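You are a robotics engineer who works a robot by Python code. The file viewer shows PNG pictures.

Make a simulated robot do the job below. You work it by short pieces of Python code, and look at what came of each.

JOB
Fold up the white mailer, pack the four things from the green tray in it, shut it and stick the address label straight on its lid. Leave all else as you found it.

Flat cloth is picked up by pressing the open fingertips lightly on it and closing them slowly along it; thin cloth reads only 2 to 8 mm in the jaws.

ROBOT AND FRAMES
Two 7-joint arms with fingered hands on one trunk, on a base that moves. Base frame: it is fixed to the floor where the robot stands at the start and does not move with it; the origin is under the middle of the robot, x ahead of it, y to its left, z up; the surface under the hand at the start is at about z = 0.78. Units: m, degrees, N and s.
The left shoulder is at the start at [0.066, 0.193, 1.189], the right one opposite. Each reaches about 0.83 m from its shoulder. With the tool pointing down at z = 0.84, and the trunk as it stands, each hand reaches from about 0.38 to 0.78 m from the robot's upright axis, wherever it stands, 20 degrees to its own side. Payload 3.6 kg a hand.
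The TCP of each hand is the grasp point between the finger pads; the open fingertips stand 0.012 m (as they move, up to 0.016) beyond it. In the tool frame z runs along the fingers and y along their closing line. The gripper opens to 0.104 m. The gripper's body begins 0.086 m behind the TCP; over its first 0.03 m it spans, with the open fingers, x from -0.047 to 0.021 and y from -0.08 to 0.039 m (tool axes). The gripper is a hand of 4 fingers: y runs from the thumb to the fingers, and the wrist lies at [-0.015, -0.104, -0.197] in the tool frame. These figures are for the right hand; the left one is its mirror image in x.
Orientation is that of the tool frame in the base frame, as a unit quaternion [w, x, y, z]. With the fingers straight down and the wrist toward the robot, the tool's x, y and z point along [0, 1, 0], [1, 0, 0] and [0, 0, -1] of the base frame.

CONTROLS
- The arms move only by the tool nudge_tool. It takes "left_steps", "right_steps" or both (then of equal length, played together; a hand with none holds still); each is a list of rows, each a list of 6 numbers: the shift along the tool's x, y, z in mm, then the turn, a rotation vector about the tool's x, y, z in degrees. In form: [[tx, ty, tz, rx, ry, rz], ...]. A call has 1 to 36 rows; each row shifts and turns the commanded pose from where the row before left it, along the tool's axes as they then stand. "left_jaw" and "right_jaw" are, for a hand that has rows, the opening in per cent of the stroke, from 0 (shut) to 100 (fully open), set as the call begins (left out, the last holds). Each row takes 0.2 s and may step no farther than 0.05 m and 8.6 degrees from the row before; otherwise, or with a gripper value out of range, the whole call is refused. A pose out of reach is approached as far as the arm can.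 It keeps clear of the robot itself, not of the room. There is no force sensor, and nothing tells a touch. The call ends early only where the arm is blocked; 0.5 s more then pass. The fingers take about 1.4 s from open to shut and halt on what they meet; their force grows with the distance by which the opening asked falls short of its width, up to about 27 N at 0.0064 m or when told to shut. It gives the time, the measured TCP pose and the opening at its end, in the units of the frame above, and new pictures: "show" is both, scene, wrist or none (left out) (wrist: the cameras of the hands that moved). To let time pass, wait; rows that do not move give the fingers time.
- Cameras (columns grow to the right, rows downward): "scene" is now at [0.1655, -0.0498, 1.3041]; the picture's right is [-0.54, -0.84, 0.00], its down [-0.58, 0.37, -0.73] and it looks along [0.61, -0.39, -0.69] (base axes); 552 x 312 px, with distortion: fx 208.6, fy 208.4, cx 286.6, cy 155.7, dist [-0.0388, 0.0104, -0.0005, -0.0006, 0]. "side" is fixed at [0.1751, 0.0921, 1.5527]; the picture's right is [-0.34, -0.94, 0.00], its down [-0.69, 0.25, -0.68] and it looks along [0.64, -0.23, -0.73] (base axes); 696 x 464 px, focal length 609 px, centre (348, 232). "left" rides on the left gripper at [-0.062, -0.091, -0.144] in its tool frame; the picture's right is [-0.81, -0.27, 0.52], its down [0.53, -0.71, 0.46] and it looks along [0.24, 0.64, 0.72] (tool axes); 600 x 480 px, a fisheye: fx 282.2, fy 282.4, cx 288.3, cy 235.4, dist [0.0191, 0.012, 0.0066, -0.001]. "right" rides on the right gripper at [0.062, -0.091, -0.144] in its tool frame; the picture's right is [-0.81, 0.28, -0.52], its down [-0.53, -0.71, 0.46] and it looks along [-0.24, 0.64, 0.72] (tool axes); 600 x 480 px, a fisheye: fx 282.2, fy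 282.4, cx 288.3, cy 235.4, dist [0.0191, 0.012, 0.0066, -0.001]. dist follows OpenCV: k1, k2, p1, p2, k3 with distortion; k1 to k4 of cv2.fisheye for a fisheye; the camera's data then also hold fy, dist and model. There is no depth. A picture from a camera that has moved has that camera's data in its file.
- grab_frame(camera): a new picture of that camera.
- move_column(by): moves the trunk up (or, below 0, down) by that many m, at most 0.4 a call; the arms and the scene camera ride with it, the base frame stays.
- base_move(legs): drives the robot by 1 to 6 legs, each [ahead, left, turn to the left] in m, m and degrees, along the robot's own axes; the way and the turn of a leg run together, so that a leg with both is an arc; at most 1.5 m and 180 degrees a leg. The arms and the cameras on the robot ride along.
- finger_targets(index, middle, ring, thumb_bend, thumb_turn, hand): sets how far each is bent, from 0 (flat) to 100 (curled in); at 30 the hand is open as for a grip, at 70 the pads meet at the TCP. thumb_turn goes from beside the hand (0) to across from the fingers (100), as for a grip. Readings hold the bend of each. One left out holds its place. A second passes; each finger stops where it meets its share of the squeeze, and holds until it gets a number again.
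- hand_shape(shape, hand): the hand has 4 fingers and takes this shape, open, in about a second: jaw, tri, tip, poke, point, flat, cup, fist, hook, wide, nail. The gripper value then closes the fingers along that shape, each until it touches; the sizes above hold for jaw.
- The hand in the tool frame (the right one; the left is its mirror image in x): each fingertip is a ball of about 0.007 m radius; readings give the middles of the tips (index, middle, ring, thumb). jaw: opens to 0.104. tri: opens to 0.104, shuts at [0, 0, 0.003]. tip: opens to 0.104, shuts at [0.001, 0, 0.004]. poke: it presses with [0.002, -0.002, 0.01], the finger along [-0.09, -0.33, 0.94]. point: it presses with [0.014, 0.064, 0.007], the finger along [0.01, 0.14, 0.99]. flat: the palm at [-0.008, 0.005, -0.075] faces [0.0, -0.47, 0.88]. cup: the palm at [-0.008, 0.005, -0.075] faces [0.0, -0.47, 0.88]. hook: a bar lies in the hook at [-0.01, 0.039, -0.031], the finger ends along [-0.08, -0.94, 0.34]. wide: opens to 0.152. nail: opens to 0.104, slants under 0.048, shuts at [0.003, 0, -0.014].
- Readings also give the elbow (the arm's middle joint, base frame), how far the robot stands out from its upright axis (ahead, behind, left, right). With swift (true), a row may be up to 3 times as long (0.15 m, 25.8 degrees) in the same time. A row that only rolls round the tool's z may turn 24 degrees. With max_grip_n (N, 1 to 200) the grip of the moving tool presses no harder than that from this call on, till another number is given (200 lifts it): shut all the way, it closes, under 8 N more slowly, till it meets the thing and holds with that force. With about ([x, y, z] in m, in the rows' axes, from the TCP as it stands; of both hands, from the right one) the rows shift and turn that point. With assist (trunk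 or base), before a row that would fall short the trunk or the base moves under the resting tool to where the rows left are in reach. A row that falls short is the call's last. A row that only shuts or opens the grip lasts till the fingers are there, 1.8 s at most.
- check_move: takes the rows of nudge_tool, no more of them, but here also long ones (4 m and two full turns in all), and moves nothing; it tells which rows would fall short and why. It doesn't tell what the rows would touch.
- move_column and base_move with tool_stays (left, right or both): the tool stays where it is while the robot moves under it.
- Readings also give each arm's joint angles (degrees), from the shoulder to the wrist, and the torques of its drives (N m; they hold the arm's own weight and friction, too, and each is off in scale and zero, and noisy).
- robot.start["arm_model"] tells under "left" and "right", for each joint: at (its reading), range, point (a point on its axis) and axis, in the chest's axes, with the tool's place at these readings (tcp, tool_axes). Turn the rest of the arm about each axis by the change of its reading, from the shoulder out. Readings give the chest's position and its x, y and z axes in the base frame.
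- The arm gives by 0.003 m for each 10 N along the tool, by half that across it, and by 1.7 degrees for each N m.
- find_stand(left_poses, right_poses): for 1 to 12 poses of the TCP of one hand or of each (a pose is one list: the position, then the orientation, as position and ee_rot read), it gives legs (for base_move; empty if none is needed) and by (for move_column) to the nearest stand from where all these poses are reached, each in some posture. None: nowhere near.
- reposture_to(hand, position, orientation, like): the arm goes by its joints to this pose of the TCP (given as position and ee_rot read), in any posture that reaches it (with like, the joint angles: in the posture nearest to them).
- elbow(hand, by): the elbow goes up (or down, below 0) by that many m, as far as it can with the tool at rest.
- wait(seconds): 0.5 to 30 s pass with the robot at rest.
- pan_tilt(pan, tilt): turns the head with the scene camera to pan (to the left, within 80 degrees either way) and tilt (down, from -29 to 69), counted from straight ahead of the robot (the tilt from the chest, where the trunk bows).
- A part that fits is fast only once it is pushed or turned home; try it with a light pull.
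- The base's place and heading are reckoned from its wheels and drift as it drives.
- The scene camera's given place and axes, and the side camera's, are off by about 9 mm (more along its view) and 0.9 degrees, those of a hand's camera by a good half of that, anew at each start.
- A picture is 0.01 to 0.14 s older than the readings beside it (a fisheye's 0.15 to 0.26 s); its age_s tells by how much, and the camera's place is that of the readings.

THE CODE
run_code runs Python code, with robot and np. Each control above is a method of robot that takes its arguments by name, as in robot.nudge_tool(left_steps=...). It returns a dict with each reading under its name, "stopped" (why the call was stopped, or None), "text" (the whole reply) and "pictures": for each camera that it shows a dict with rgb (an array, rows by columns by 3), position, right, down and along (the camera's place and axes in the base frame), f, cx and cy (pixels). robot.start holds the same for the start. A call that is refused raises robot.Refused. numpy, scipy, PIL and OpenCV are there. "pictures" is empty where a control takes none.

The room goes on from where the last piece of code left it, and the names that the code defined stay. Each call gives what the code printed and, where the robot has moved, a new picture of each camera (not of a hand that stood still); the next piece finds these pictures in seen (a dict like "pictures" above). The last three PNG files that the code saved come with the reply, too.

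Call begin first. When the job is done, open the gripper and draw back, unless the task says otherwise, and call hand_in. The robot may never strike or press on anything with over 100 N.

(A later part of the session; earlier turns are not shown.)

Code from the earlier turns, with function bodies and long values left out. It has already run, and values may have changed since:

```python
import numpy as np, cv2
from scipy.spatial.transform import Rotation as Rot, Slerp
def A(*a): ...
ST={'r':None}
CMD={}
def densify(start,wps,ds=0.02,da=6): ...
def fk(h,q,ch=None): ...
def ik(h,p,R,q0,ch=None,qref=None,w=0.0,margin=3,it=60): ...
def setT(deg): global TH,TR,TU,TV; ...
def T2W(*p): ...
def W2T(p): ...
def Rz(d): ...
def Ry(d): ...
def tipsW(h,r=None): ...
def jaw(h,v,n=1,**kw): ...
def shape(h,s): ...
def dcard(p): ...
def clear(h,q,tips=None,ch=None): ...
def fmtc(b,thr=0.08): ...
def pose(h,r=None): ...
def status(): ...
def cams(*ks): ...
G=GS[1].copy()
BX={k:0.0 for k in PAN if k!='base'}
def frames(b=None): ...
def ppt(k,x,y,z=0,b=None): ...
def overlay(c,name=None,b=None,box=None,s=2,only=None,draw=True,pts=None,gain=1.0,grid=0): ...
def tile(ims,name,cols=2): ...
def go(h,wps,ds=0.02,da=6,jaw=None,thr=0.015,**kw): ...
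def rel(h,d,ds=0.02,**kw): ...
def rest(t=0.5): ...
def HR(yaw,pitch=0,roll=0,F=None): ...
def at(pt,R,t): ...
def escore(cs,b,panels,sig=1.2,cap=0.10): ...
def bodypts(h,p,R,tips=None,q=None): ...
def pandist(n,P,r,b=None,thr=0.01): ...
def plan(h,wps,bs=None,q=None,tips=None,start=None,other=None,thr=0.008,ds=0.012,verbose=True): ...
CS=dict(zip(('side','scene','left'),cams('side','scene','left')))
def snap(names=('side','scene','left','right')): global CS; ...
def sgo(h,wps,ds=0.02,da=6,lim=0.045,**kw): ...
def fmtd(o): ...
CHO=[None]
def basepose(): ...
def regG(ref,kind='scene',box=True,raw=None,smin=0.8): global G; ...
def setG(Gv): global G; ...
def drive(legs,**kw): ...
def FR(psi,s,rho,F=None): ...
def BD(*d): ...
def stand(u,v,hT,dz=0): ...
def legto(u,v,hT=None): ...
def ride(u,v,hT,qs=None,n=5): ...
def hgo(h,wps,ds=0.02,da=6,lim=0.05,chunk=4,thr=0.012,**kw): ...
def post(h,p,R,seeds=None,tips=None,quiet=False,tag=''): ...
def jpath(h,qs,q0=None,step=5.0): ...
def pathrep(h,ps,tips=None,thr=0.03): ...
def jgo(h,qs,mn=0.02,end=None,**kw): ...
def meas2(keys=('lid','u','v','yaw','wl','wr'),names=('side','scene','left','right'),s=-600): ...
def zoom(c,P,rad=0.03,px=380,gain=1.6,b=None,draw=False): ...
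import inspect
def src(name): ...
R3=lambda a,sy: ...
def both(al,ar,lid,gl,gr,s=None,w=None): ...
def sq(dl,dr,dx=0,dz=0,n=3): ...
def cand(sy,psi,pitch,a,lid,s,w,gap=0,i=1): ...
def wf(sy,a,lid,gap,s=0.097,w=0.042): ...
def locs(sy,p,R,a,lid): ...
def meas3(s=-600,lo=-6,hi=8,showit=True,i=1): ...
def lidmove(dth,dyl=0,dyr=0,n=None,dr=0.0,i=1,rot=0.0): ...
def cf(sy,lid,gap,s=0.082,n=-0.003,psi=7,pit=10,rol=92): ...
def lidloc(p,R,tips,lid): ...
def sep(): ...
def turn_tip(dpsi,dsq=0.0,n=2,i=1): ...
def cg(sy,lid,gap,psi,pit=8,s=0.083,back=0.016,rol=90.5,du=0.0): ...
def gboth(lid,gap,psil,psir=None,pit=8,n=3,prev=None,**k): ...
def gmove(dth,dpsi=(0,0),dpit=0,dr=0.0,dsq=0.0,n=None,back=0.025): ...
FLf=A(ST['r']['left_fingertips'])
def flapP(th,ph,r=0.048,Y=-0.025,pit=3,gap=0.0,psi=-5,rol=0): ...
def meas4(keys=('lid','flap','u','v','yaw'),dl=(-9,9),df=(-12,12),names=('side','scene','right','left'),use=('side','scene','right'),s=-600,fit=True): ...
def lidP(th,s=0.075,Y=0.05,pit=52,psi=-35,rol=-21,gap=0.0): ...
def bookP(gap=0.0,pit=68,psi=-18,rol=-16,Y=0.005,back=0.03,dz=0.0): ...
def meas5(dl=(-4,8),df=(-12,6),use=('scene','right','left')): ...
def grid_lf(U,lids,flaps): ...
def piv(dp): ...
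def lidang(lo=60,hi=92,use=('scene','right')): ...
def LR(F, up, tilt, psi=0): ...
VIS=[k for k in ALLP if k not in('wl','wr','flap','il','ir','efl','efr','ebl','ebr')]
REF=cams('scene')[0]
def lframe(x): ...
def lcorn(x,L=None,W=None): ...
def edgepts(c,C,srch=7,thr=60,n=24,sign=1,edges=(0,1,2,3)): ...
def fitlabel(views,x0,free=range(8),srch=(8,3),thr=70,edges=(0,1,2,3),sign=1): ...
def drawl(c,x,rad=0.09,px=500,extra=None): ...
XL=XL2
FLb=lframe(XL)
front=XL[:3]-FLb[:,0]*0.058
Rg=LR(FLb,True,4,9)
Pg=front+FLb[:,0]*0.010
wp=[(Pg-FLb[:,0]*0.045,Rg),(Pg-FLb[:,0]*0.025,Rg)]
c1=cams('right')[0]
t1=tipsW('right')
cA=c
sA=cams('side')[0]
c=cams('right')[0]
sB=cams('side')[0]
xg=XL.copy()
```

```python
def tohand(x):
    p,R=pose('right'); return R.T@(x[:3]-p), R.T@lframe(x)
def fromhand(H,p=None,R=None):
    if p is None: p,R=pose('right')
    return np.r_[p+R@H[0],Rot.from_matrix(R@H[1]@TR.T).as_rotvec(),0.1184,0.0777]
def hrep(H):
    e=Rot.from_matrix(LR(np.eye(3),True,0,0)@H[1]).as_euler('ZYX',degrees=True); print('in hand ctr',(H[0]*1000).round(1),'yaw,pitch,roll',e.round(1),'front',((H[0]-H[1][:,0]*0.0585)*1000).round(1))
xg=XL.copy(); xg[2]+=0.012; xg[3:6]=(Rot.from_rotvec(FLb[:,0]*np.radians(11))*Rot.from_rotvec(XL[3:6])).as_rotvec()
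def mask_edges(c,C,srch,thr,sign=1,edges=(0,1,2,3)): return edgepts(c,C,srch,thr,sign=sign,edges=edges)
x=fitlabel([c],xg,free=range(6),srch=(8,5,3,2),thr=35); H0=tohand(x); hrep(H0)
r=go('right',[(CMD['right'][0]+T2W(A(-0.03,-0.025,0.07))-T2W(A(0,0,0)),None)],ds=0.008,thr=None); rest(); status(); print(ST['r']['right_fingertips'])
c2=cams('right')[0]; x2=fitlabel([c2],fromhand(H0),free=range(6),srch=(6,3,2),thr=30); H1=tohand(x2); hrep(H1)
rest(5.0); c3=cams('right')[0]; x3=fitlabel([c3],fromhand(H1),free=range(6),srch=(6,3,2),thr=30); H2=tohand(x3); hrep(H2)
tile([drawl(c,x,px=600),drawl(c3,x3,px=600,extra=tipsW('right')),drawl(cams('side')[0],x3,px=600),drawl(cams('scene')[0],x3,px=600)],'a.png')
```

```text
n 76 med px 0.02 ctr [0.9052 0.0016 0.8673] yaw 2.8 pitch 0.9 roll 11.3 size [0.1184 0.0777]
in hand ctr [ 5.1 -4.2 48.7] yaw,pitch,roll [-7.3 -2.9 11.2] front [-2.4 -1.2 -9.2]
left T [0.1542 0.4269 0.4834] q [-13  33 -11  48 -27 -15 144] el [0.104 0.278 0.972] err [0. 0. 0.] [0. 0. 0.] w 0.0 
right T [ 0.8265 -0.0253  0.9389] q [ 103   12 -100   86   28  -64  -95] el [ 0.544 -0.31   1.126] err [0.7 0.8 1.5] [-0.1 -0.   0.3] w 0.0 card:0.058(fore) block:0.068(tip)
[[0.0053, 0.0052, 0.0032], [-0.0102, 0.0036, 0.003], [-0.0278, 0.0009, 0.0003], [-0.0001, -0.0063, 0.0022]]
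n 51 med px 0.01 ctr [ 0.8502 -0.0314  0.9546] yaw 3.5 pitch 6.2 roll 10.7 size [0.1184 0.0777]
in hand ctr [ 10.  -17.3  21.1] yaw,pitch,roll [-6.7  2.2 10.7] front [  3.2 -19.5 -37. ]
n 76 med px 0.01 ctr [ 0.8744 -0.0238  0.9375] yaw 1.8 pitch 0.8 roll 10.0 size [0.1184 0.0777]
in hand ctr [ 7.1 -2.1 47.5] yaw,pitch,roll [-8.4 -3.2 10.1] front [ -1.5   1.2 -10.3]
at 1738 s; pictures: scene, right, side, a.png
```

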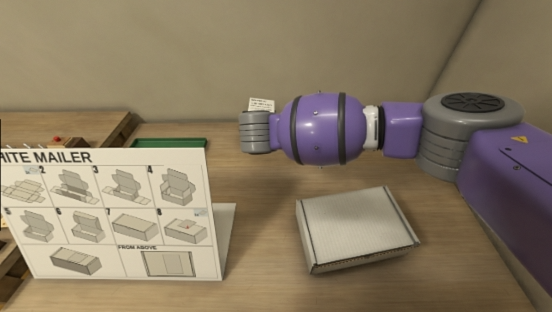

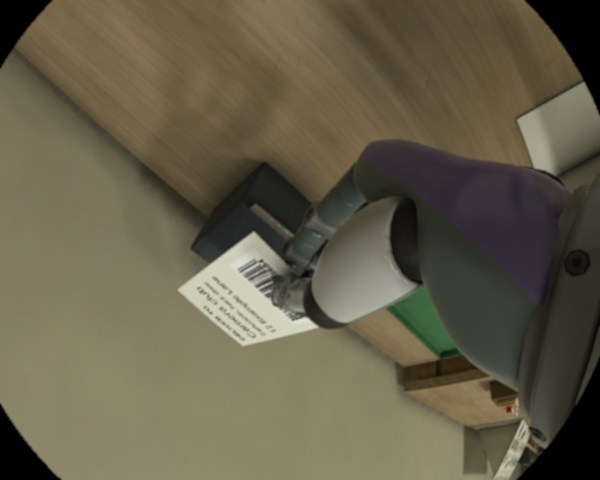

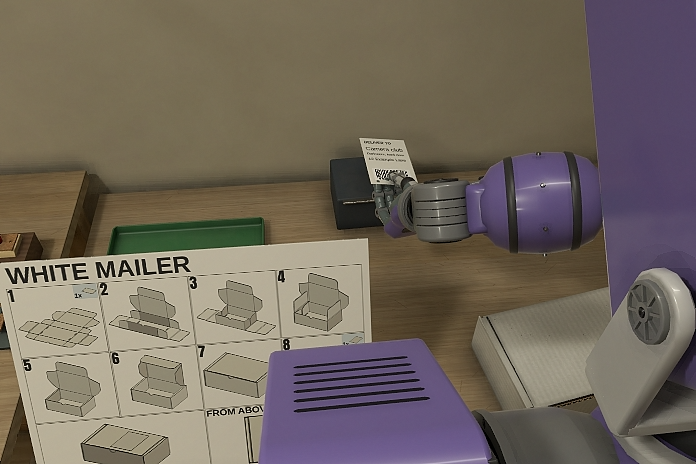

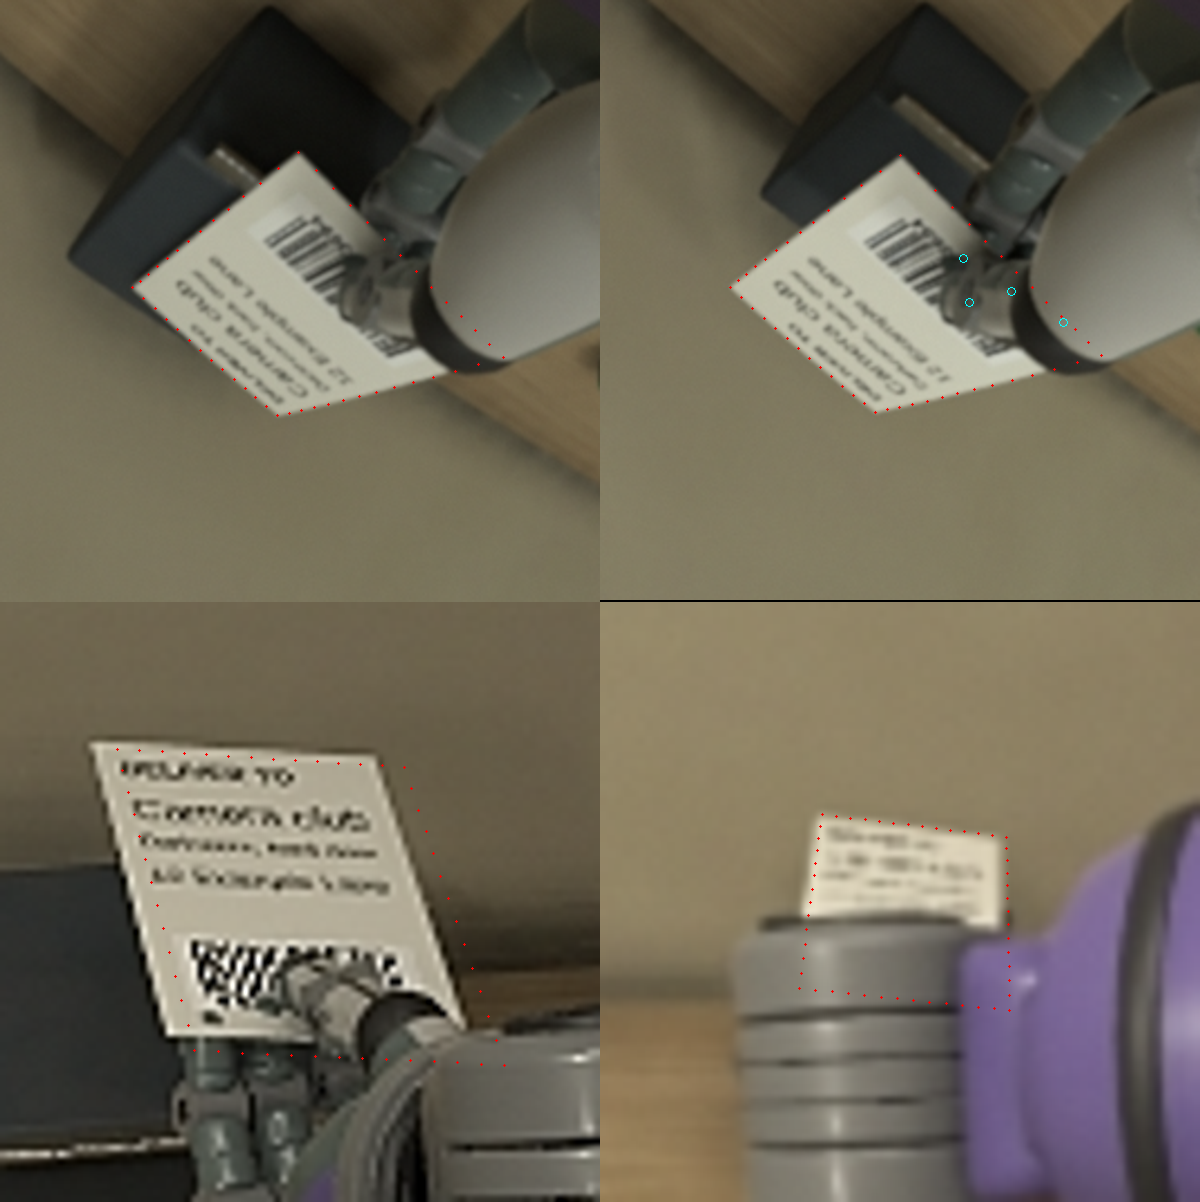

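```python
H=(0.5*(H0[0]+H2[0]),Rot.from_matrix([H0[1],H2[1]]).mean().as_matrix()); hrep(H)
YL=-0.012
def lidframe():
    Rk,tk=frames()['lid']; n=-Rk[:,2]; a=-Rk[:,0]; return ppt('lid',0.2225,YL,-0.0027), np.c_[a,np.cross(n,a),n]
def placeP(g,h=0.0,da=0,db=0,dyaw=0,HH=None):
    HH=HH or H; o,F=lidframe(); F=F@Rz(dyaw); far=o+F@A(0.0585+da,db,h); Fl=F@Ry(g); ctr=far-Fl[:,0]*0.0585
    R=Fl@HH[1].T; return ctr-R@HH[0],R
def pinP(g,psi=-50,pit=50,rol=-10,d=0.016,gap=0.0,db=0.0):
    o,F=lidframe(); Fl=F@Ry(g); P=o+F@A(0.0585,db,0)+Fl@A(-d,0,0.007+gap); return at(P,FR(psi,pit,rol),FLf[1])
TS=A(ST['r']['right_fingertips'])
for st in ((-0.041,-0.141,-7.6,0),(-0.041,-0.141,-7.6,0.08),(0.0,-0.12,-15,0.08),(0.02,-0.10,-25,0.08),(-0.06,-0.12,0,0.08)):
    stand(*st); print(st)
    p,R=placeP(24); qr=post('right',p,R,seeds=[A(115,20,-105,95,60,-60,-110)],tips=TS,tag=' place')
    if qr is None: continue
    ob=bodypts('right',p,R,TS,qr)
    for kw_ in (dict(psi=-50,pit=50),dict(psi=-70,pit=40)):
        pl_,Rl_=pinP(24,**kw_); ql=post('left',pl_,Rl_,seeds=[A(90,20,-70,80,50,-80,60)],tips=FLf,tag='   pin%d'%kw_['psi'])
        if ql is not None:
            a=bodypts('left',pl_,Rl_,FLf,ql); D=np.linalg.norm(a[1][:,None]-ob[1][None],axis=2)-a[2][:,None]-ob[2][None]; i,j=np.unravel_index(D.argmin(),D.shape); print('      other %.3f'%D.min(),a[0][i],ob[0][j])
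CHO[0]=None
print(fmtd(pandist(*ob,thr=0.03)))
```

```text
in hand ctr [ 6.1 -3.1 48.1] yaw,pitch,roll [-7.9 -3.  10.7] front [-1.9 -0.  -9.8]
(-0.041, -0.141, -7.6, 0)
 place right [ 124   24 -122   99   67  -50 -122] marg 25 clr 0.070 el [ 0.27 -0.48  1.23] 
   pin-50 left [ 64   6 -27  86  27 -89   7] marg 26 clr 0.130 el [0.26 0.03 0.97] 
      other 0.001 thumb thumb
   pin-70 left [ 63  11 -22  78  46 -78 -23] marg 34 clr 0.071 el [0.26 0.06 0.97] 
      other 0.013 thumb ring_tip
(-0.041, -0.141, -7.6, 0.08)
 place right [ 105   22 -120   88   59  -46 -124] marg 27 clr 0.085 el [ 0.27 -0.47  1.24] 
   pin-50 left [ 53   2 -24  73  23 -76  -1] marg 25 clr 0.147 el [0.23 0.02 1.04] 
      other 0.001 thumb thumb
   pin-70 left [ 69  23 -61  62  73 -48 -21] marg 46 clr 0.074 el [0.28 0.11 1.1 ] 
      other 0.013 thumb ring_tip
(0.0, -0.12, -15, 0.08)
 place right [ 105   19 -121   93   56  -47 -123] marg 26 clr 0.083 el [ 0.27 -0.47  1.24] 
   pin-50 left [ 42   3 -16  90  16 -83   2] marg 26 clr 0.141 el [0.24 0.02 1.  ] 
      other 0.001 thumb thumb
   pin-70 left [ 44  17 -20  82  44 -68 -22] marg 40 clr 0.072 el [0.26 0.09 1.02] 
      other 0.013 thumb ring_tip
(0.02, -0.1, -25, 0.08)
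 place right [ 105   11 -121   90   59  -45 -129] marg 26 clr 0.097 el [ 0.25 -0.46  1.24] 
   pin-50 left [ 33   3  -6 101  11 -86   2] marg 26 clr 0.138 el [0.25 0.02 0.99] 
      other 0.001 thumb thumb
   pin-70 left [ 32  14  -3  95  36 -74 -22] marg 37 clr 0.071 el [0.26 0.08 0.99] 
      other 0.013 thumb ring_tip
(-0.06, -0.12, 0, 0.08)
 place right [ 106   33 -122   91   58  -45 -124] marg 25 clr 0.092 el [ 0.26 -0.46  1.25] 
   pin-50 left [ 75   2 -64  52  50 -57  12] marg 25 clr 0.140 el [0.26 0.06 1.12] 
      other 0.001 thumb thumb
   pin-70 left [ 75   2 -57  36  75 -49 -37] marg 25 clr 0.079 el [0.26 0.06 1.12] 
      other 0.013 thumb ring_tip
middle/lid:22 middle/flap:25 middle/f:26 index/lid:29 middle_tip/lid:30
at 1738 s; pictures: none, as the robot has not moved
```

```python
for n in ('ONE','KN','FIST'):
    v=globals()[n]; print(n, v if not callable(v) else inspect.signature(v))
shape('left','poke'); rest(); PK=A(ST['r']['left_fingertips']); print(PK,ST['r']['left_bend'],ST['r']['right_fingertips'])
def pinP(g,yaw=-65,pit=-18,rol=0,d=0.016,gap=0.0,db=0.0):
    o,F=lidframe(); Fl=F@Ry(g); P=o+F@A(0.0585,db,0)+Fl@A(-d,0,0.007+gap); return at(P,HR(yaw,pit,rol),PK[0])
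for st in ((-0.041,-0.141,-7.6,0),(0.0,-0.13,-12,0.03)):
    stand(*st); print(st)
    p,R=placeP(24); qr=post('right',p,R,seeds=[A(115,20,-105,95,60,-60,-110)],tips=TS,tag=' place')
    ob=bodypts('right',p,R,TS,qr)
    for kw_ in (dict(yaw=-55),dict(yaw=-70),dict(yaw=-85),dict(yaw=-70,pit=-30)):
        pl_,Rl_=pinP(24,**kw_); ql=post('left',pl_,Rl_,seeds=[A(70,20,-50,80,50,-60,20)],tips=PK,tag='   pin'+str(kw_))
        if ql is not None:
            a=bodypts('left',pl_,Rl_,PK,ql); D=np.linalg.norm(a[1][:,None]-ob[1][None],axis=2)-a[2][:,None]-ob[2][None]; i,j=np.unravel_index(D.argmin(),D.shape)
            xl=fromhand(H,p,R); Lc=(a[1]-xl[:3])@lframe(xl); dd=np.linalg.norm(Lc-np.clip(Lc,[-0.058,-0.038,0],[0.058,0.038,0]),axis=1)-a[2]; k=[i_ for i_ in dd.argsort() if 'index' not in a[0][i_]][0]
            print('      other %.3f'%D.min(),a[0][i],ob[0][j],'label',a[0][k],round(dd[k],3))
CHO[0]=None
```

```text
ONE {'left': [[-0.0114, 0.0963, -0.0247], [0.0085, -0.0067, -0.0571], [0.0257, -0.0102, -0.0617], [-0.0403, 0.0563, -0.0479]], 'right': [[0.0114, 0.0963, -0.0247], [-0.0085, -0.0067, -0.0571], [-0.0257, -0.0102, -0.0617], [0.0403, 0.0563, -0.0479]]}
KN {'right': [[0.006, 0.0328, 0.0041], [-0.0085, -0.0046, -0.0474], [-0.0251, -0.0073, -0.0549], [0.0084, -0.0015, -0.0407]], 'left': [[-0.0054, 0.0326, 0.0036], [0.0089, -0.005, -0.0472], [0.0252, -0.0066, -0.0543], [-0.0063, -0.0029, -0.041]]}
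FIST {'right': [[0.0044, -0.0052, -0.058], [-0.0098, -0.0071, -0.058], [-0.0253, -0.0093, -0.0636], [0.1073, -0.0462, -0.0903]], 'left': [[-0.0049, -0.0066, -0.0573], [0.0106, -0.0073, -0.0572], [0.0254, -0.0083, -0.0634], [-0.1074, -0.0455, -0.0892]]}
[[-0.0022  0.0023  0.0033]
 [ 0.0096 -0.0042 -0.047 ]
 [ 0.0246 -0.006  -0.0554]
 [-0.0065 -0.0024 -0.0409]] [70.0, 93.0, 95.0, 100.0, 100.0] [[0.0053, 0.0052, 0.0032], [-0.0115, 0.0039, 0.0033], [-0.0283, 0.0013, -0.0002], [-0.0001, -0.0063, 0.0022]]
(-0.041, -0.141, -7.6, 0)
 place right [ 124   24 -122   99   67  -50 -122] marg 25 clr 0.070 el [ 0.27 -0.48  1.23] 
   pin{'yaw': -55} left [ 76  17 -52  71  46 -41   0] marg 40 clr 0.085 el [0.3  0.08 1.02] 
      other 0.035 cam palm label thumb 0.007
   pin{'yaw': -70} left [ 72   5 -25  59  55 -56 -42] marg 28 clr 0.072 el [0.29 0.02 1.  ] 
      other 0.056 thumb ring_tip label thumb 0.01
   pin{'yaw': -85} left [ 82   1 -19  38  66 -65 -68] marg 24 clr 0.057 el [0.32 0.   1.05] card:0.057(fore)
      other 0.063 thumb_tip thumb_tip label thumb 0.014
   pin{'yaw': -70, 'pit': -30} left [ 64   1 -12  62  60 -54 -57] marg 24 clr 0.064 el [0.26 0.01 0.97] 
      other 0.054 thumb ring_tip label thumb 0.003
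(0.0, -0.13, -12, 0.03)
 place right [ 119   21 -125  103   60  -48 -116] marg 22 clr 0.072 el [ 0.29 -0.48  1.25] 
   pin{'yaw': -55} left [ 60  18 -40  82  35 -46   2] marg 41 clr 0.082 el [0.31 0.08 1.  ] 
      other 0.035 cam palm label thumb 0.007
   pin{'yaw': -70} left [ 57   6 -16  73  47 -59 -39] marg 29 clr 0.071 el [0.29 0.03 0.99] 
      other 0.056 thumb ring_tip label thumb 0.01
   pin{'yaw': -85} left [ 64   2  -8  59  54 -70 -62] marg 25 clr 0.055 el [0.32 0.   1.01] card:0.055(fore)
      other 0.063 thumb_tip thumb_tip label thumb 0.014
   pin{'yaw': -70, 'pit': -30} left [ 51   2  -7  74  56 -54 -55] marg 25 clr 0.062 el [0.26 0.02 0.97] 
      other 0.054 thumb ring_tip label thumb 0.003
at 1740 s; pictures: scene, side
```

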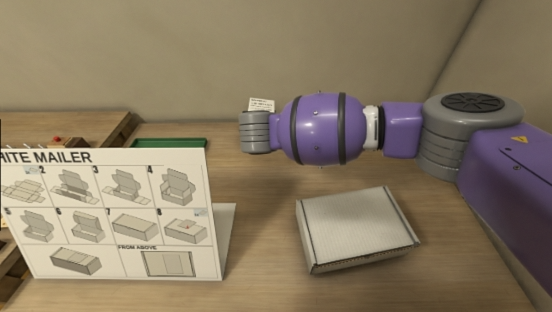

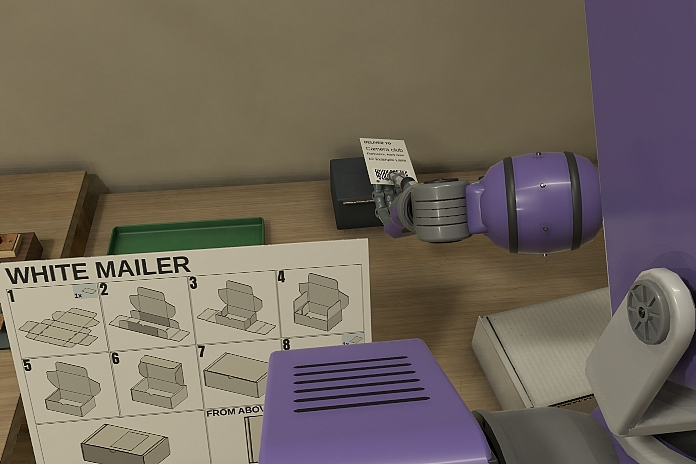

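```python
r=go('right',[(T2W(A(0.775,-0.06,1.0)),None)],ds=0.01); rest(); status()
SQ=(-0.03,-0.135,-9)
print(ride(*SQ))
# label corners vs card along the ride
o,hd=basepose(); t0=W2T(o); h0=hd+14; Cn=np.array([W2T(p) for p in lcorn(fromhand(H))]); m=1
for f in np.linspace(0,1,12):
    Q=Rz((SQ[2]-h0)*f); b=t0+(A(SQ[0],SQ[1],0)-t0)*f
    m=min(m,min(dcard(b+Q@(p-t0)) for p in Cn))
print('label-card',m)
if m>0.04:
    drive([legto(*SQ)]); print(ST['r']['stopped']); status(); print(W2T(basepose()[0]),basepose()[1]+14,ST['r']['right_fingertips'])
```

```text
left T [0.1542 0.4269 0.4834] q [-13  33 -11  48 -27 -15 144] el [0.104 0.278 0.972] err [0. 0. 0.] [0. 0. 0.] w 0.0 
right T [ 0.7745 -0.0619  0.999 ] q [108  22 -97 108  31 -75 -93] el [ 0.538 -0.365  1.16 ] err [-0.5 -1.9 -1. ] [-0.1 -0.1  0.1] w 0.0 
ride {'r:wallR': np.float64(0.085), 'r:card': np.float64(0.115)}
0.08527487051885474
label-card 0.16873413471842616
base [-0.0529, -0.1021, -23.5]
None
left T [0.0236 0.3877 0.4848] q [-13  33 -11  48 -27 -15 144] el [-0.049  0.246  0.973] err [0. 0. 0.] [0. 0. 0.] w 0.0 
right T [ 0.5642 -0.1897  0.9979] q [108  22 -97 108  31 -75 -93] el [ 0.287 -0.453  1.158] err [0. 0. 0.] [0. 0. 0.] w 0.0 
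[-0.0259 -0.1211  0.    ] -8.802903457942556 [[0.0056, 0.0052, 0.0036], [-0.0113, 0.0039, 0.0036], [-0.0283, 0.0013, -0.0002], [-0.0001, -0.0063, 0.0022]]
at 1745 s; pictures: scene, right, left, side
```

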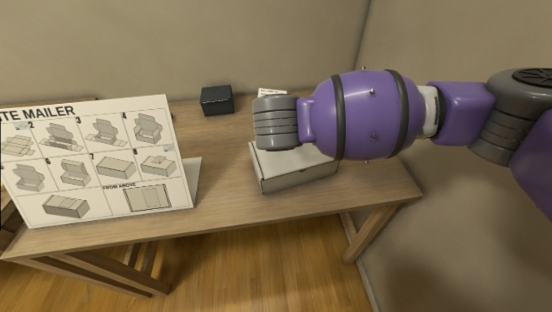

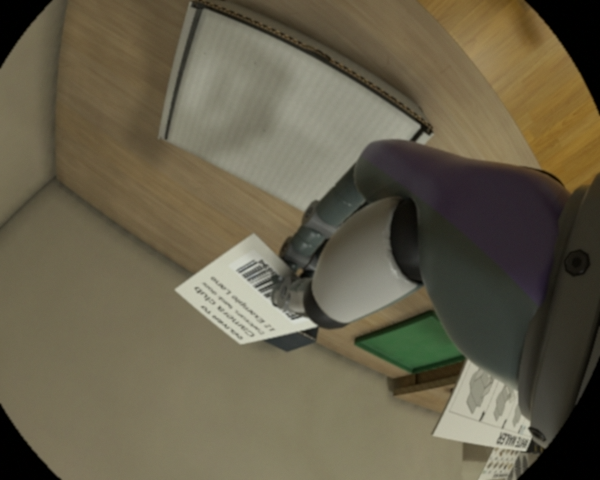

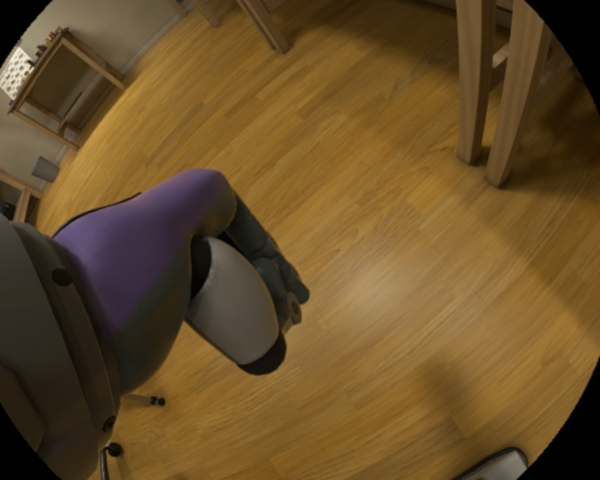

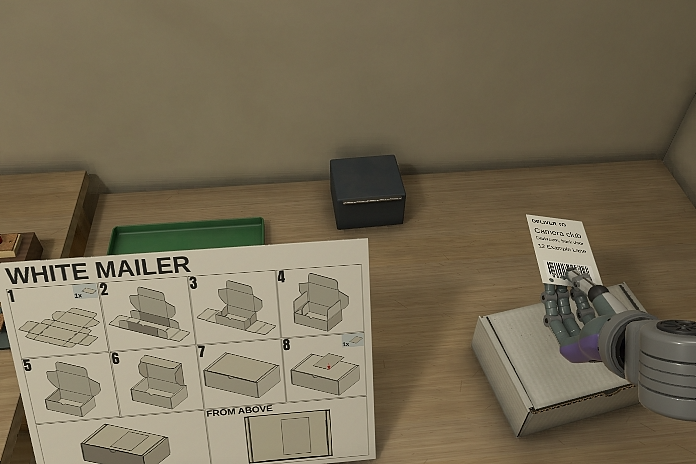

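```python
Gv=regG(REF,box=False); print(G)
if Gv is not None: setG(Gv)
snap(('side','scene','right'))
x=fitlabel([CS['right']],fromhand(H),free=range(6),srch=(7,5,3,2),thr=30); H3=tohand(x); hrep(H3)
xs=fitlabel([CS['right'],CS['side']],x,free=range(6),srch=(5,3,2),thr=30); hrep(tohand(xs))
for k in ('side','scene','right'):
    sc=sorted(((escore([CS[k]],{**BX,'u':u,'v':v,'yaw':y},VIS,1.2),u,v,y) for u in np.arange(0.556,0.576,0.002) for v in np.arange(-0.251,-0.230,0.002) for y in np.arange(7.4,11.5,0.7)),reverse=True); print(k,np.round(sc[:2],4).tolist())
tile([overlay(CS[k],None,s=-600,only=VIS) for k in ('side','right')]+[drawl(CS[k],x,px=600) for k in ('side','right')],'a.png')
```

```text
regG n 31 G [ 0.0034  0.0097 -0.8405] med px 0.06
[ 0.0029  0.0085 -0.6971]
n 77 med px 0.01 ctr [ 0.6124 -0.1943  0.9982] yaw -7.9 pitch 0.8 roll 8.0 size [0.1184 0.0777]
in hand ctr [ 6.2 -3.7 47.7] yaw,pitch,roll [-9.7 -3.3  8.1] front [-3.6 -0.4 -9.9]
n 105 med px 0.03 ctr [ 0.6122 -0.1945  0.9985] yaw -8.0 pitch 0.8 roll 8.1 size [0.1184 0.0777]
in hand ctr [ 6.4 -4.  47.4] yaw,pitch,roll [-9.7 -3.2  8.2] front [ -3.5  -0.7 -10.1]
side [[366.2007, 0.568, -0.241, 9.5], [359.3214, 0.568, -0.241, 10.2]]
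scene [[342.631, 0.572, -0.239, 9.5], [340.6065, 0.572, -0.239, 10.2]]
right [[305.8387, 0.558, -0.245, 8.8], [304.0211, 0.558, -0.243, 8.8]]
at 1745 s; pictures: a.png
```

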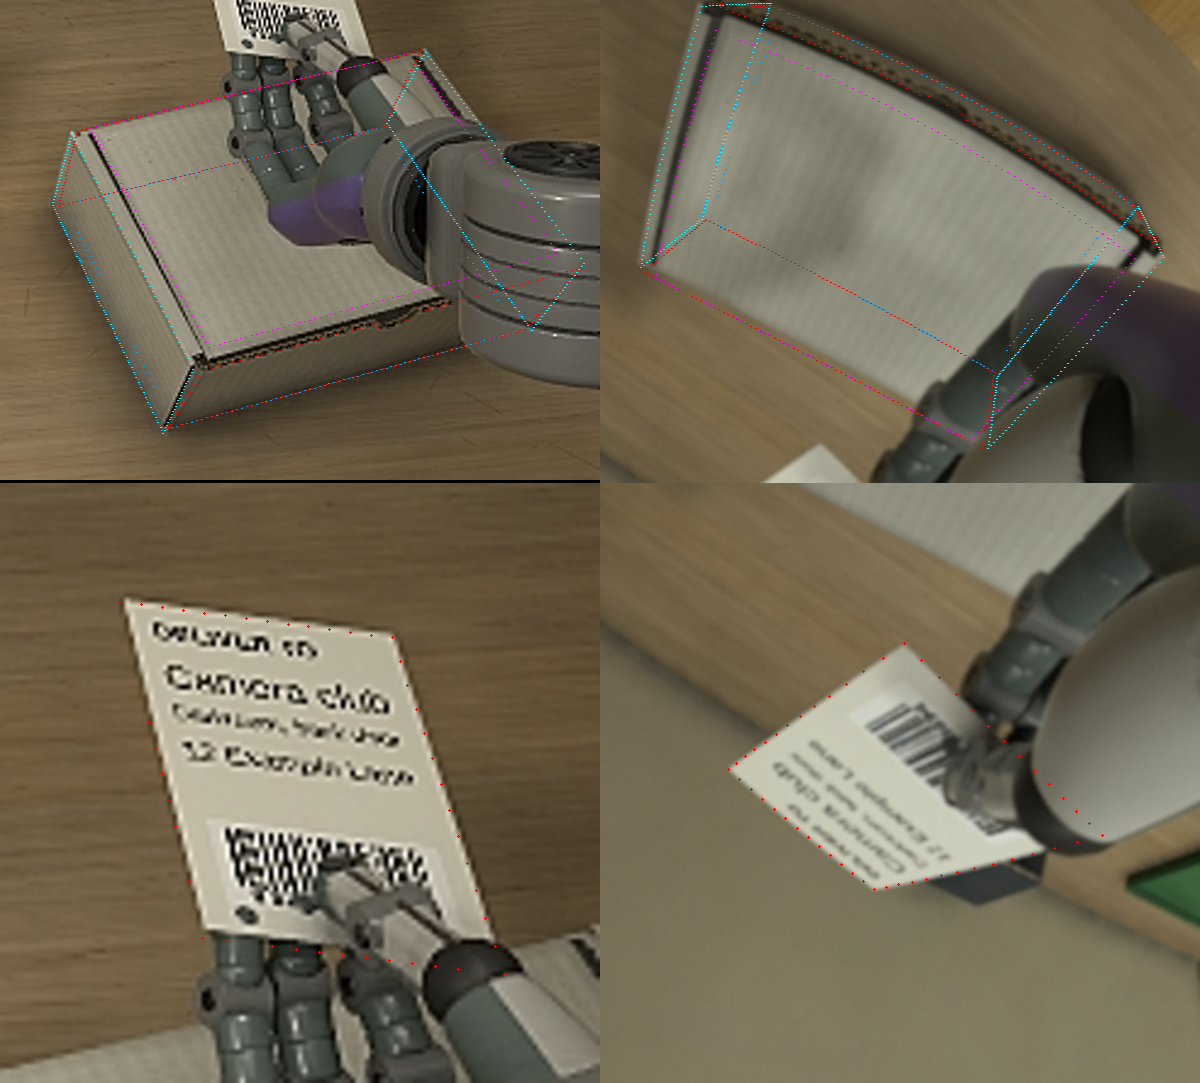

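```python
H=H3
def fitlid(views,x0=None,edges=(0,1,2,3),thr=25):
    o,F=lidframe(); o=o-F[:,1]*YL
    x0=np.r_[o-F[:,0]*0.005,Rot.from_matrix(F@TR.T).as_rotvec(),0.148,0.208] if x0 is None else x0
    return fitlabel(views,x0,free=(0,1,5,6,7),srch=(5,3,2),thr=thr,edges=edges)
for k in ('right','side'): xl_=fitlid([CS[k]])
wp=[placeP(12,h=0.08,da=-0.005),placeP(24,h=0.025,da=-0.005)]
plan('right',wp)
r=sgo('right',wp,ds=0.015); print(r['stopped']); rest(); status()
snap(('side','scene','right'))
for k in ('right','side'): xl_=fitlid([CS[k]])
sb=pinP(24,yaw=-72,pit=-10); sb=(sb[0]+BD(0,0.035,0.07),sb[1])
qs=ik('left',*sb,A(72,8,-30,62,55,-52,-38),it=80); print(qs[0].round(),qs[1])
QL2=[[-36,32,32,100,0,-15,90],[-32,35,16,137,0,-20,90],[5,35,-15,138,0,-30,85],[50,30,-45,122,25,-60,35],list(qs[0])]
print(pathrep('left',jpath('left',QL2)))
for q in QL2:
    p,R,pts,_=fk('left',A(q)); print(np.round(q),'tcp',W2T(p).round(2),'wr',W2T(pts[5]).round(2),fmtc(clear('left',A(q),PK),0.1))
```

```text
Traceback (most recent call last):
  File "code325", line 6, in <module>
    for k in ('right','side'): xl_=fitlid([CS[k]])
                                   ~~~~~~^^^^^^^^^
  File "code325", line 5, in fitlid
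    return fitlabel(views,x0,free=(0,1,5,6,7),srch=(5,3,2),thr=thr,edges=edges)
  File "code315", line 29, in fitlabel
    s=least_squares(res,x[free],loss='cauchy',f_scale=0.5,x_scale=A([.001]*3+[.01]*3+[.001]*2)[free]); x[free]=s.x
  File "code315", line 28, in res
    return np.concatenate(o)
           ~~~~~~~~~~~~~~^^^
ValueError: need at least one array to concatenate
at 1745 s; pictures: none, as the robot has not moved
```

```python
o,F=lidframe(); o=o-F[:,1]*YL; print(W2T(o),(TR.T@F).round(3))
x0=np.r_[o-F[:,0]*0.005,Rot.from_matrix(F@TR.T).as_rotvec(),0.148,0.208]
for k in ('right','side'):
    ep=edgepts(CS[k],lcorn(x0),5,20); print(k,np.bincount([e for e,_ in ep],minlength=4))
tile([drawl(CS[k],x0,px=700) for k in ('right','side')],'a.png')
```

```text
[ 0.5702 -0.2401  0.8621] [[ 0.986 -0.163  0.012]
 [ 0.163  0.987  0.002]
 [-0.012 -0.     1.   ]]
right [24  3  0 24]
side [19 24 15  9]
at 1745 s; pictures: a.png
```

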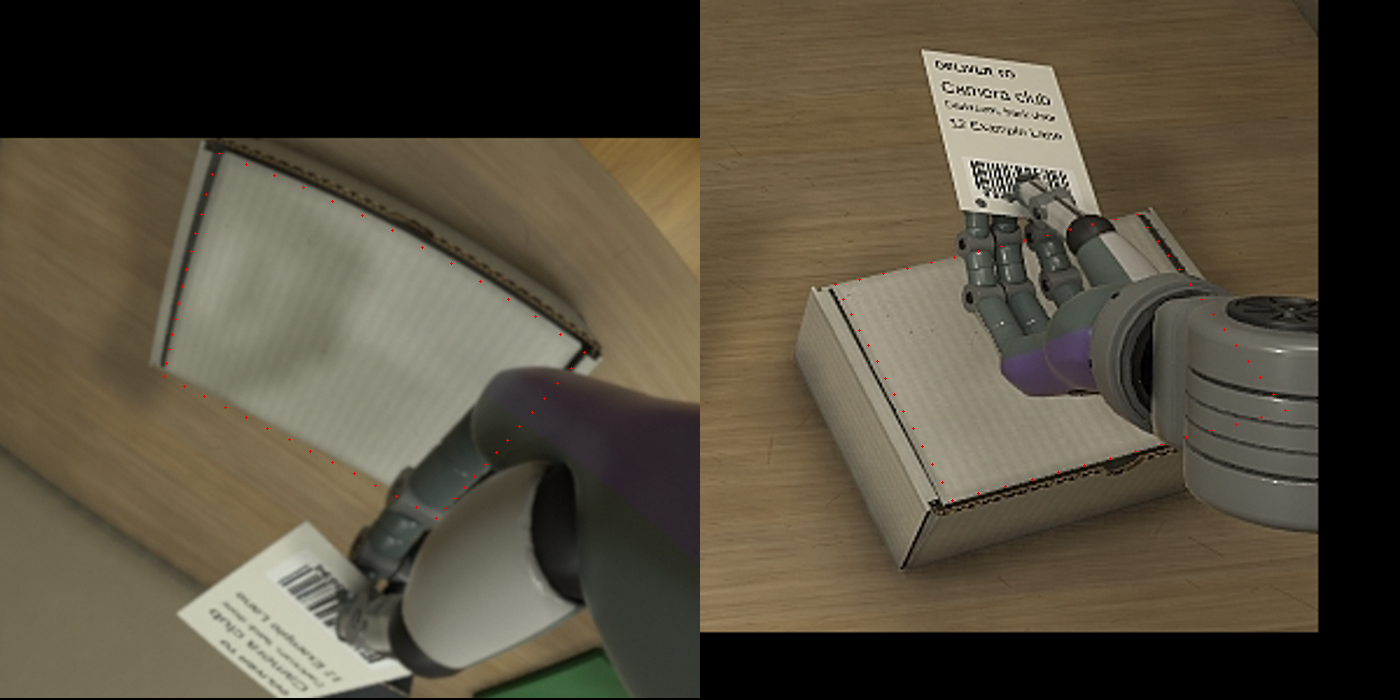

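```python
x0[2]-=0.004
XD=fitlabel([CS['right'],CS['side']],x0,free=(0,1,2,5,6,7),srch=(5,3,2),thr=12)
for k in ('right','side'): xx=fitlabel([CS[k]],XD,free=(0,1,5),srch=(4,3,2),thr=12)
tile([drawl(CS[k],XD,px=700) for k in ('right','side')],'a.png')
```

```text
n 71 med px 0.04 ctr [ 0.5616 -0.2401  0.8611] yaw 9.2 pitch 0.7 roll -0.0 size [0.1449 0.2097]
n 47 med px 0.01 ctr [ 0.5616 -0.2402  0.8611] yaw 9.3 pitch 0.7 roll -0.0 size [0.1449 0.2097]
n 41 med px 0.06 ctr [ 0.5635 -0.2397  0.8611] yaw 9.1 pitch 0.7 roll -0.0 size [0.1449 0.2097]
at 1745 s; pictures: a.png
```

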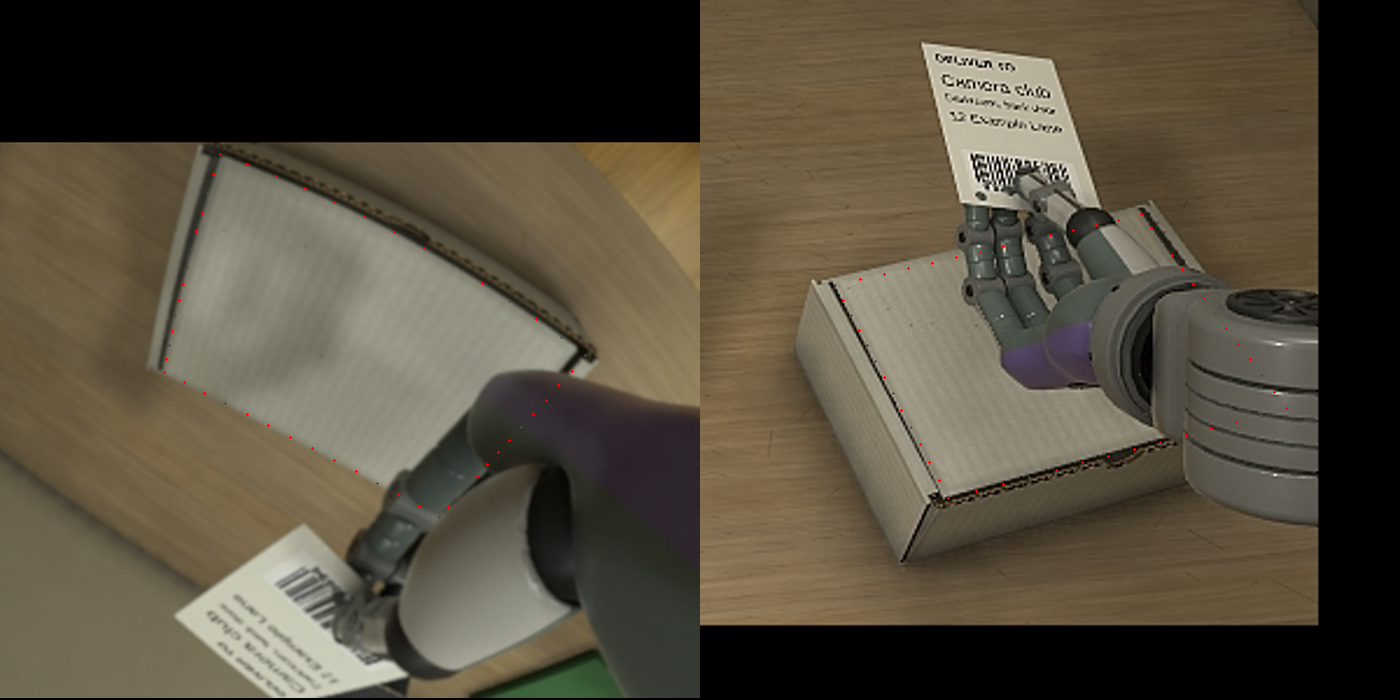

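```python
x0=np.r_[T2W(A(0.563,-0.240,0.859)),Rot.from_matrix(TR@Rz(9.2)@Ry(-1.5)@TR.T).as_rotvec(),0.146,0.209]
XD=fitlabel([CS['right'],CS['side']],x0,free=(0,1,2,5),srch=(4,3,2),thr=12)
def lidframe():
    F=lframe(XD); return XD[:3]+F[:,1]*YL,F
wp=[placeP(12,h=0.08),placeP(24,h=0.025)]
plan('right',wp)
r=sgo('right',wp,ds=0.015); print(r['stopped']); rest(); status()
snap(('side','scene','right'))
x=fitlabel([CS['right']],fromhand(H),free=range(6),srch=(5,3,2),thr=12); hrep(tohand(x))
tile([drawl(CS[k],x,px=600) for k in ('right','side')]+[drawl(CS[k],XD,px=600) for k in ('right','side')],'a.png')
sb=pinP(24,yaw=-72,pit=-10); sb=(sb[0]+BD(0,0.03,0.07),sb[1])
qs=ik('left',*sb,A(72,8,-30,62,55,-52,-38),it=80); print(qs[0].round(),qs[1])
QL2=[[-36,32,32,100,0,-15,90],[-32,35,16,137,0,-20,90],[5,35,-15,138,0,-30,85],[50,30,-45,122,25,-60,35],list(qs[0])]
print(pathrep('left',jpath('left',QL2)))
for q in QL2:
    p,R,pts,_=fk('left',A(q)); print(np.round(q),'tcp',W2T(p).round(2),'wr',W2T(pts[5]).round(2),fmtc(clear('left',A(q),PK),0.1))
```

```text
n 46 med px 0.02 ctr [ 0.5631 -0.2408  0.8597] yaw 9.4 pitch -1.5 roll -0.0 size [0.146 0.209]
0 q [ 113   41 -104  118   44  -59 -119]  wallR:0.012(upper)  | 
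1 q [ 114   36 -105  108   61  -59 -129]  wallR:0.019(upper)  | 
elbow down [ 0.248  -0.5077  1.1213]
elbow down [ 0.228  -0.4989  1.0743]
None
left T [0.0224 0.3865 0.4848] q [-13  33 -11  48 -27 -15 144] el [-0.047  0.244  0.973] err [0.1 0.  0. ] [-0.1 -0.1  0.1] w 0.0 
right T [ 0.525  -0.2608  0.9278] q [  91   36  -76  108   52  -76 -141] el [ 0.227 -0.518  1.092] err [0.  0.6 1.4] [-0.1 -0.2 -0.1] w 0.0003 wallR:0.036(upper)
n 66 med px 0.02 ctr [ 0.5683 -0.2525  0.9098] yaw 9.8 pitch 23.3 roll 1.6 size [0.1184 0.0777]
in hand ctr [ 6.8 -3.  47.1] yaw,pitch,roll [-9.  -2.4  9.8] front [ -2.4  -0.6 -10.7]
[ 78.  11. -31.  73.  54. -71. -25.] 0.0003437576148458826
left end [ 0.607 -0.212  0.947] [102  27 -82  73  88 -42 -13] IK0  other 0.013 | index_tip/lid:23 index_tip/flap:25 index_tip/f:27
0.01284454315682347
[-36  32  32 100   0 -15  90] tcp [0.25 0.41 0.73] wr [0.1  0.35 0.89] 
[-32  35  16 137   0 -20  90] tcp [0.34 0.09 0.86] wr [0.16 0.17 0.97] 
[  5  35 -15 138   0 -30  85] tcp [ 0.4  -0.1   0.94] wr [0.24 0.05 0.99] 
[ 50  30 -45 122  25 -60  35] tcp [ 0.43 -0.21  0.9 ] wr [ 0.34 -0.07  1.04] 
[ 78.  11. -31.  73.  54. -71. -25.] tcp [ 0.61 -0.21  0.95] wr [ 0.56 -0.08  1.12] card:0.069(fore)
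at 1750 s; pictures: scene, right, side, a.png
```

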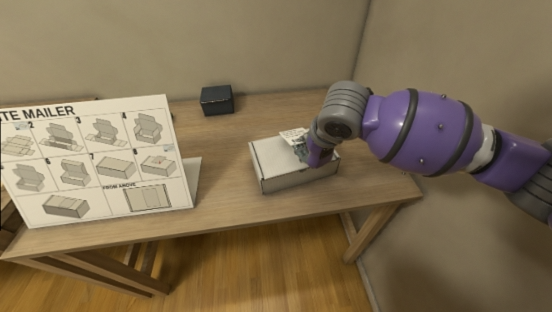

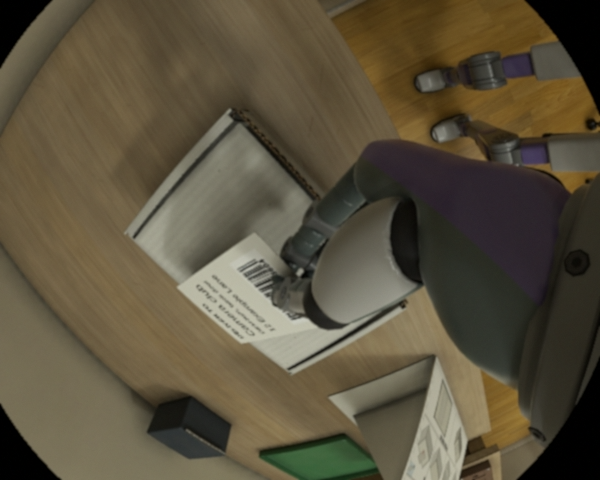

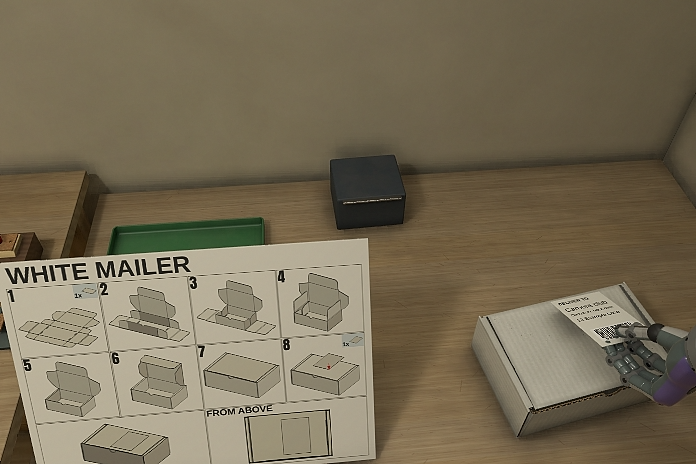

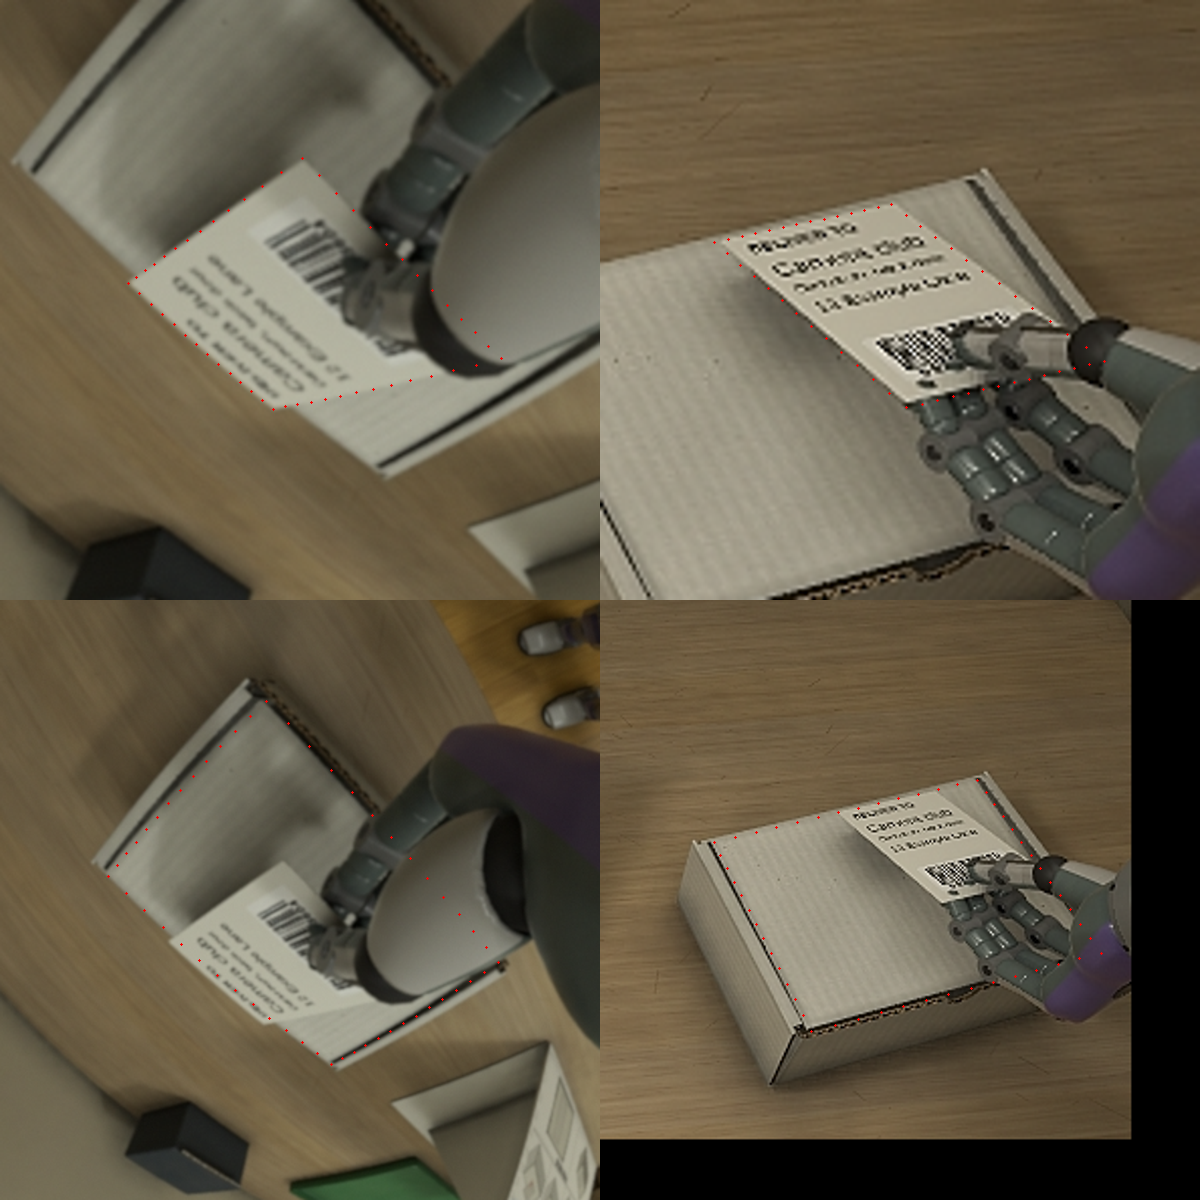

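```python
QL2=[[-36,32,32,100,0,-15,90],[-32,35,16,137,0,-20,90],[8,35,-12,139,0,-32,85]]
ps=jpath('left',QL2); print(pathrep('left',ps))
Rm=Rot.from_matrix([ps[-1][1],sb[1]]).mean().as_matrix()
w2=[(T2W(A(0.47,-0.11,0.99)),Rm),(T2W(A(0.57,-0.16,0.98)),sb[1]),sb]
plan('left',w2,q=A(25,59,-44,138,-34,-40,130),start=ps[-1],tips=PK)
print(pathrep('left',ps+densify(ps[-1],w2,0.02,6)))
```

```text
left end [ 0.427 -0.081  0.969] [ 17  54 -28 139 -25 -37 122] IK0  other 0.155 | 
0.04997803693759633
0 q [ 82  67 -73 128  27 -27  75]    | 
1 q [116  40 -98  90  95 -35  -7]    | 
2 q [111  27 -96  73  99 -34 -14]    | 
left end [ 0.607 -0.212  0.947] [107  28 -89  73  93 -38 -13] IK0  other 0.074 | 
0.04997803693759633
at 1750 s; pictures: none, as the robot has not moved
```

```python
r=jgo('left',QL2); status()
r=hgo('left',w2,ds=0.025,da=8); print(r['stopped']); rest(); status()
snap()
x=fitlabel([CS['right']],fromhand(H),free=range(6),srch=(5,3,2),thr=12); hrep(tohand(x))
tile([drawl(CS[k],x,px=600,extra=tipsW('left')[:1]) for k in ('right','side','left','scene')],'a.png')
```

```text
left end [ 0.427 -0.081  0.969] [ 17  54 -28 139 -25 -37 122] IK0  other 0.155 | 
left T [ 0.4271 -0.0812  0.9688] q [ 17  53 -27 139 -24 -36 121] el [0.097 0.299 1.001] err [ 0.6 -0.5  0. ] [ 0.2 -0.1 -0.1] w 0.0 
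right T [ 0.5251 -0.2608  0.9279] q [  91   36  -76  108   52  -76 -141] el [ 0.227 -0.518  1.092] err [0.1 0.6 1.5] [-0.1 -0.2 -0.1] w 0.0 wallR:0.036(upper)
None
left T [ 0.6076 -0.2133  0.9452] q [106  28 -88  73  92 -39 -13] el [0.369 0.133 1.148] err [ 1.  -1.3 -1.5] [-0.  -0.   0.2] w 0.0 card:0.062(fore)
right T [ 0.5251 -0.2608  0.9279] q [  91   36  -76  108   52  -77 -141] el [ 0.228 -0.519  1.094] err [0.1 0.6 1.5] [-0.1 -0.2 -0.1] w 0.0 wallR:0.035(upper)
n 60 med px 0.01 ctr [ 0.5694 -0.2513  0.9093] yaw 10.0 pitch 23.0 roll 0.5 size [0.1184 0.0777]
in hand ctr [ 6.  -3.1 48.5] yaw,pitch,roll [-8.9 -2.7  8.5] front [-3.1 -0.3 -9.2]
at 1764 s; pictures: scene, left, side, a.png
```

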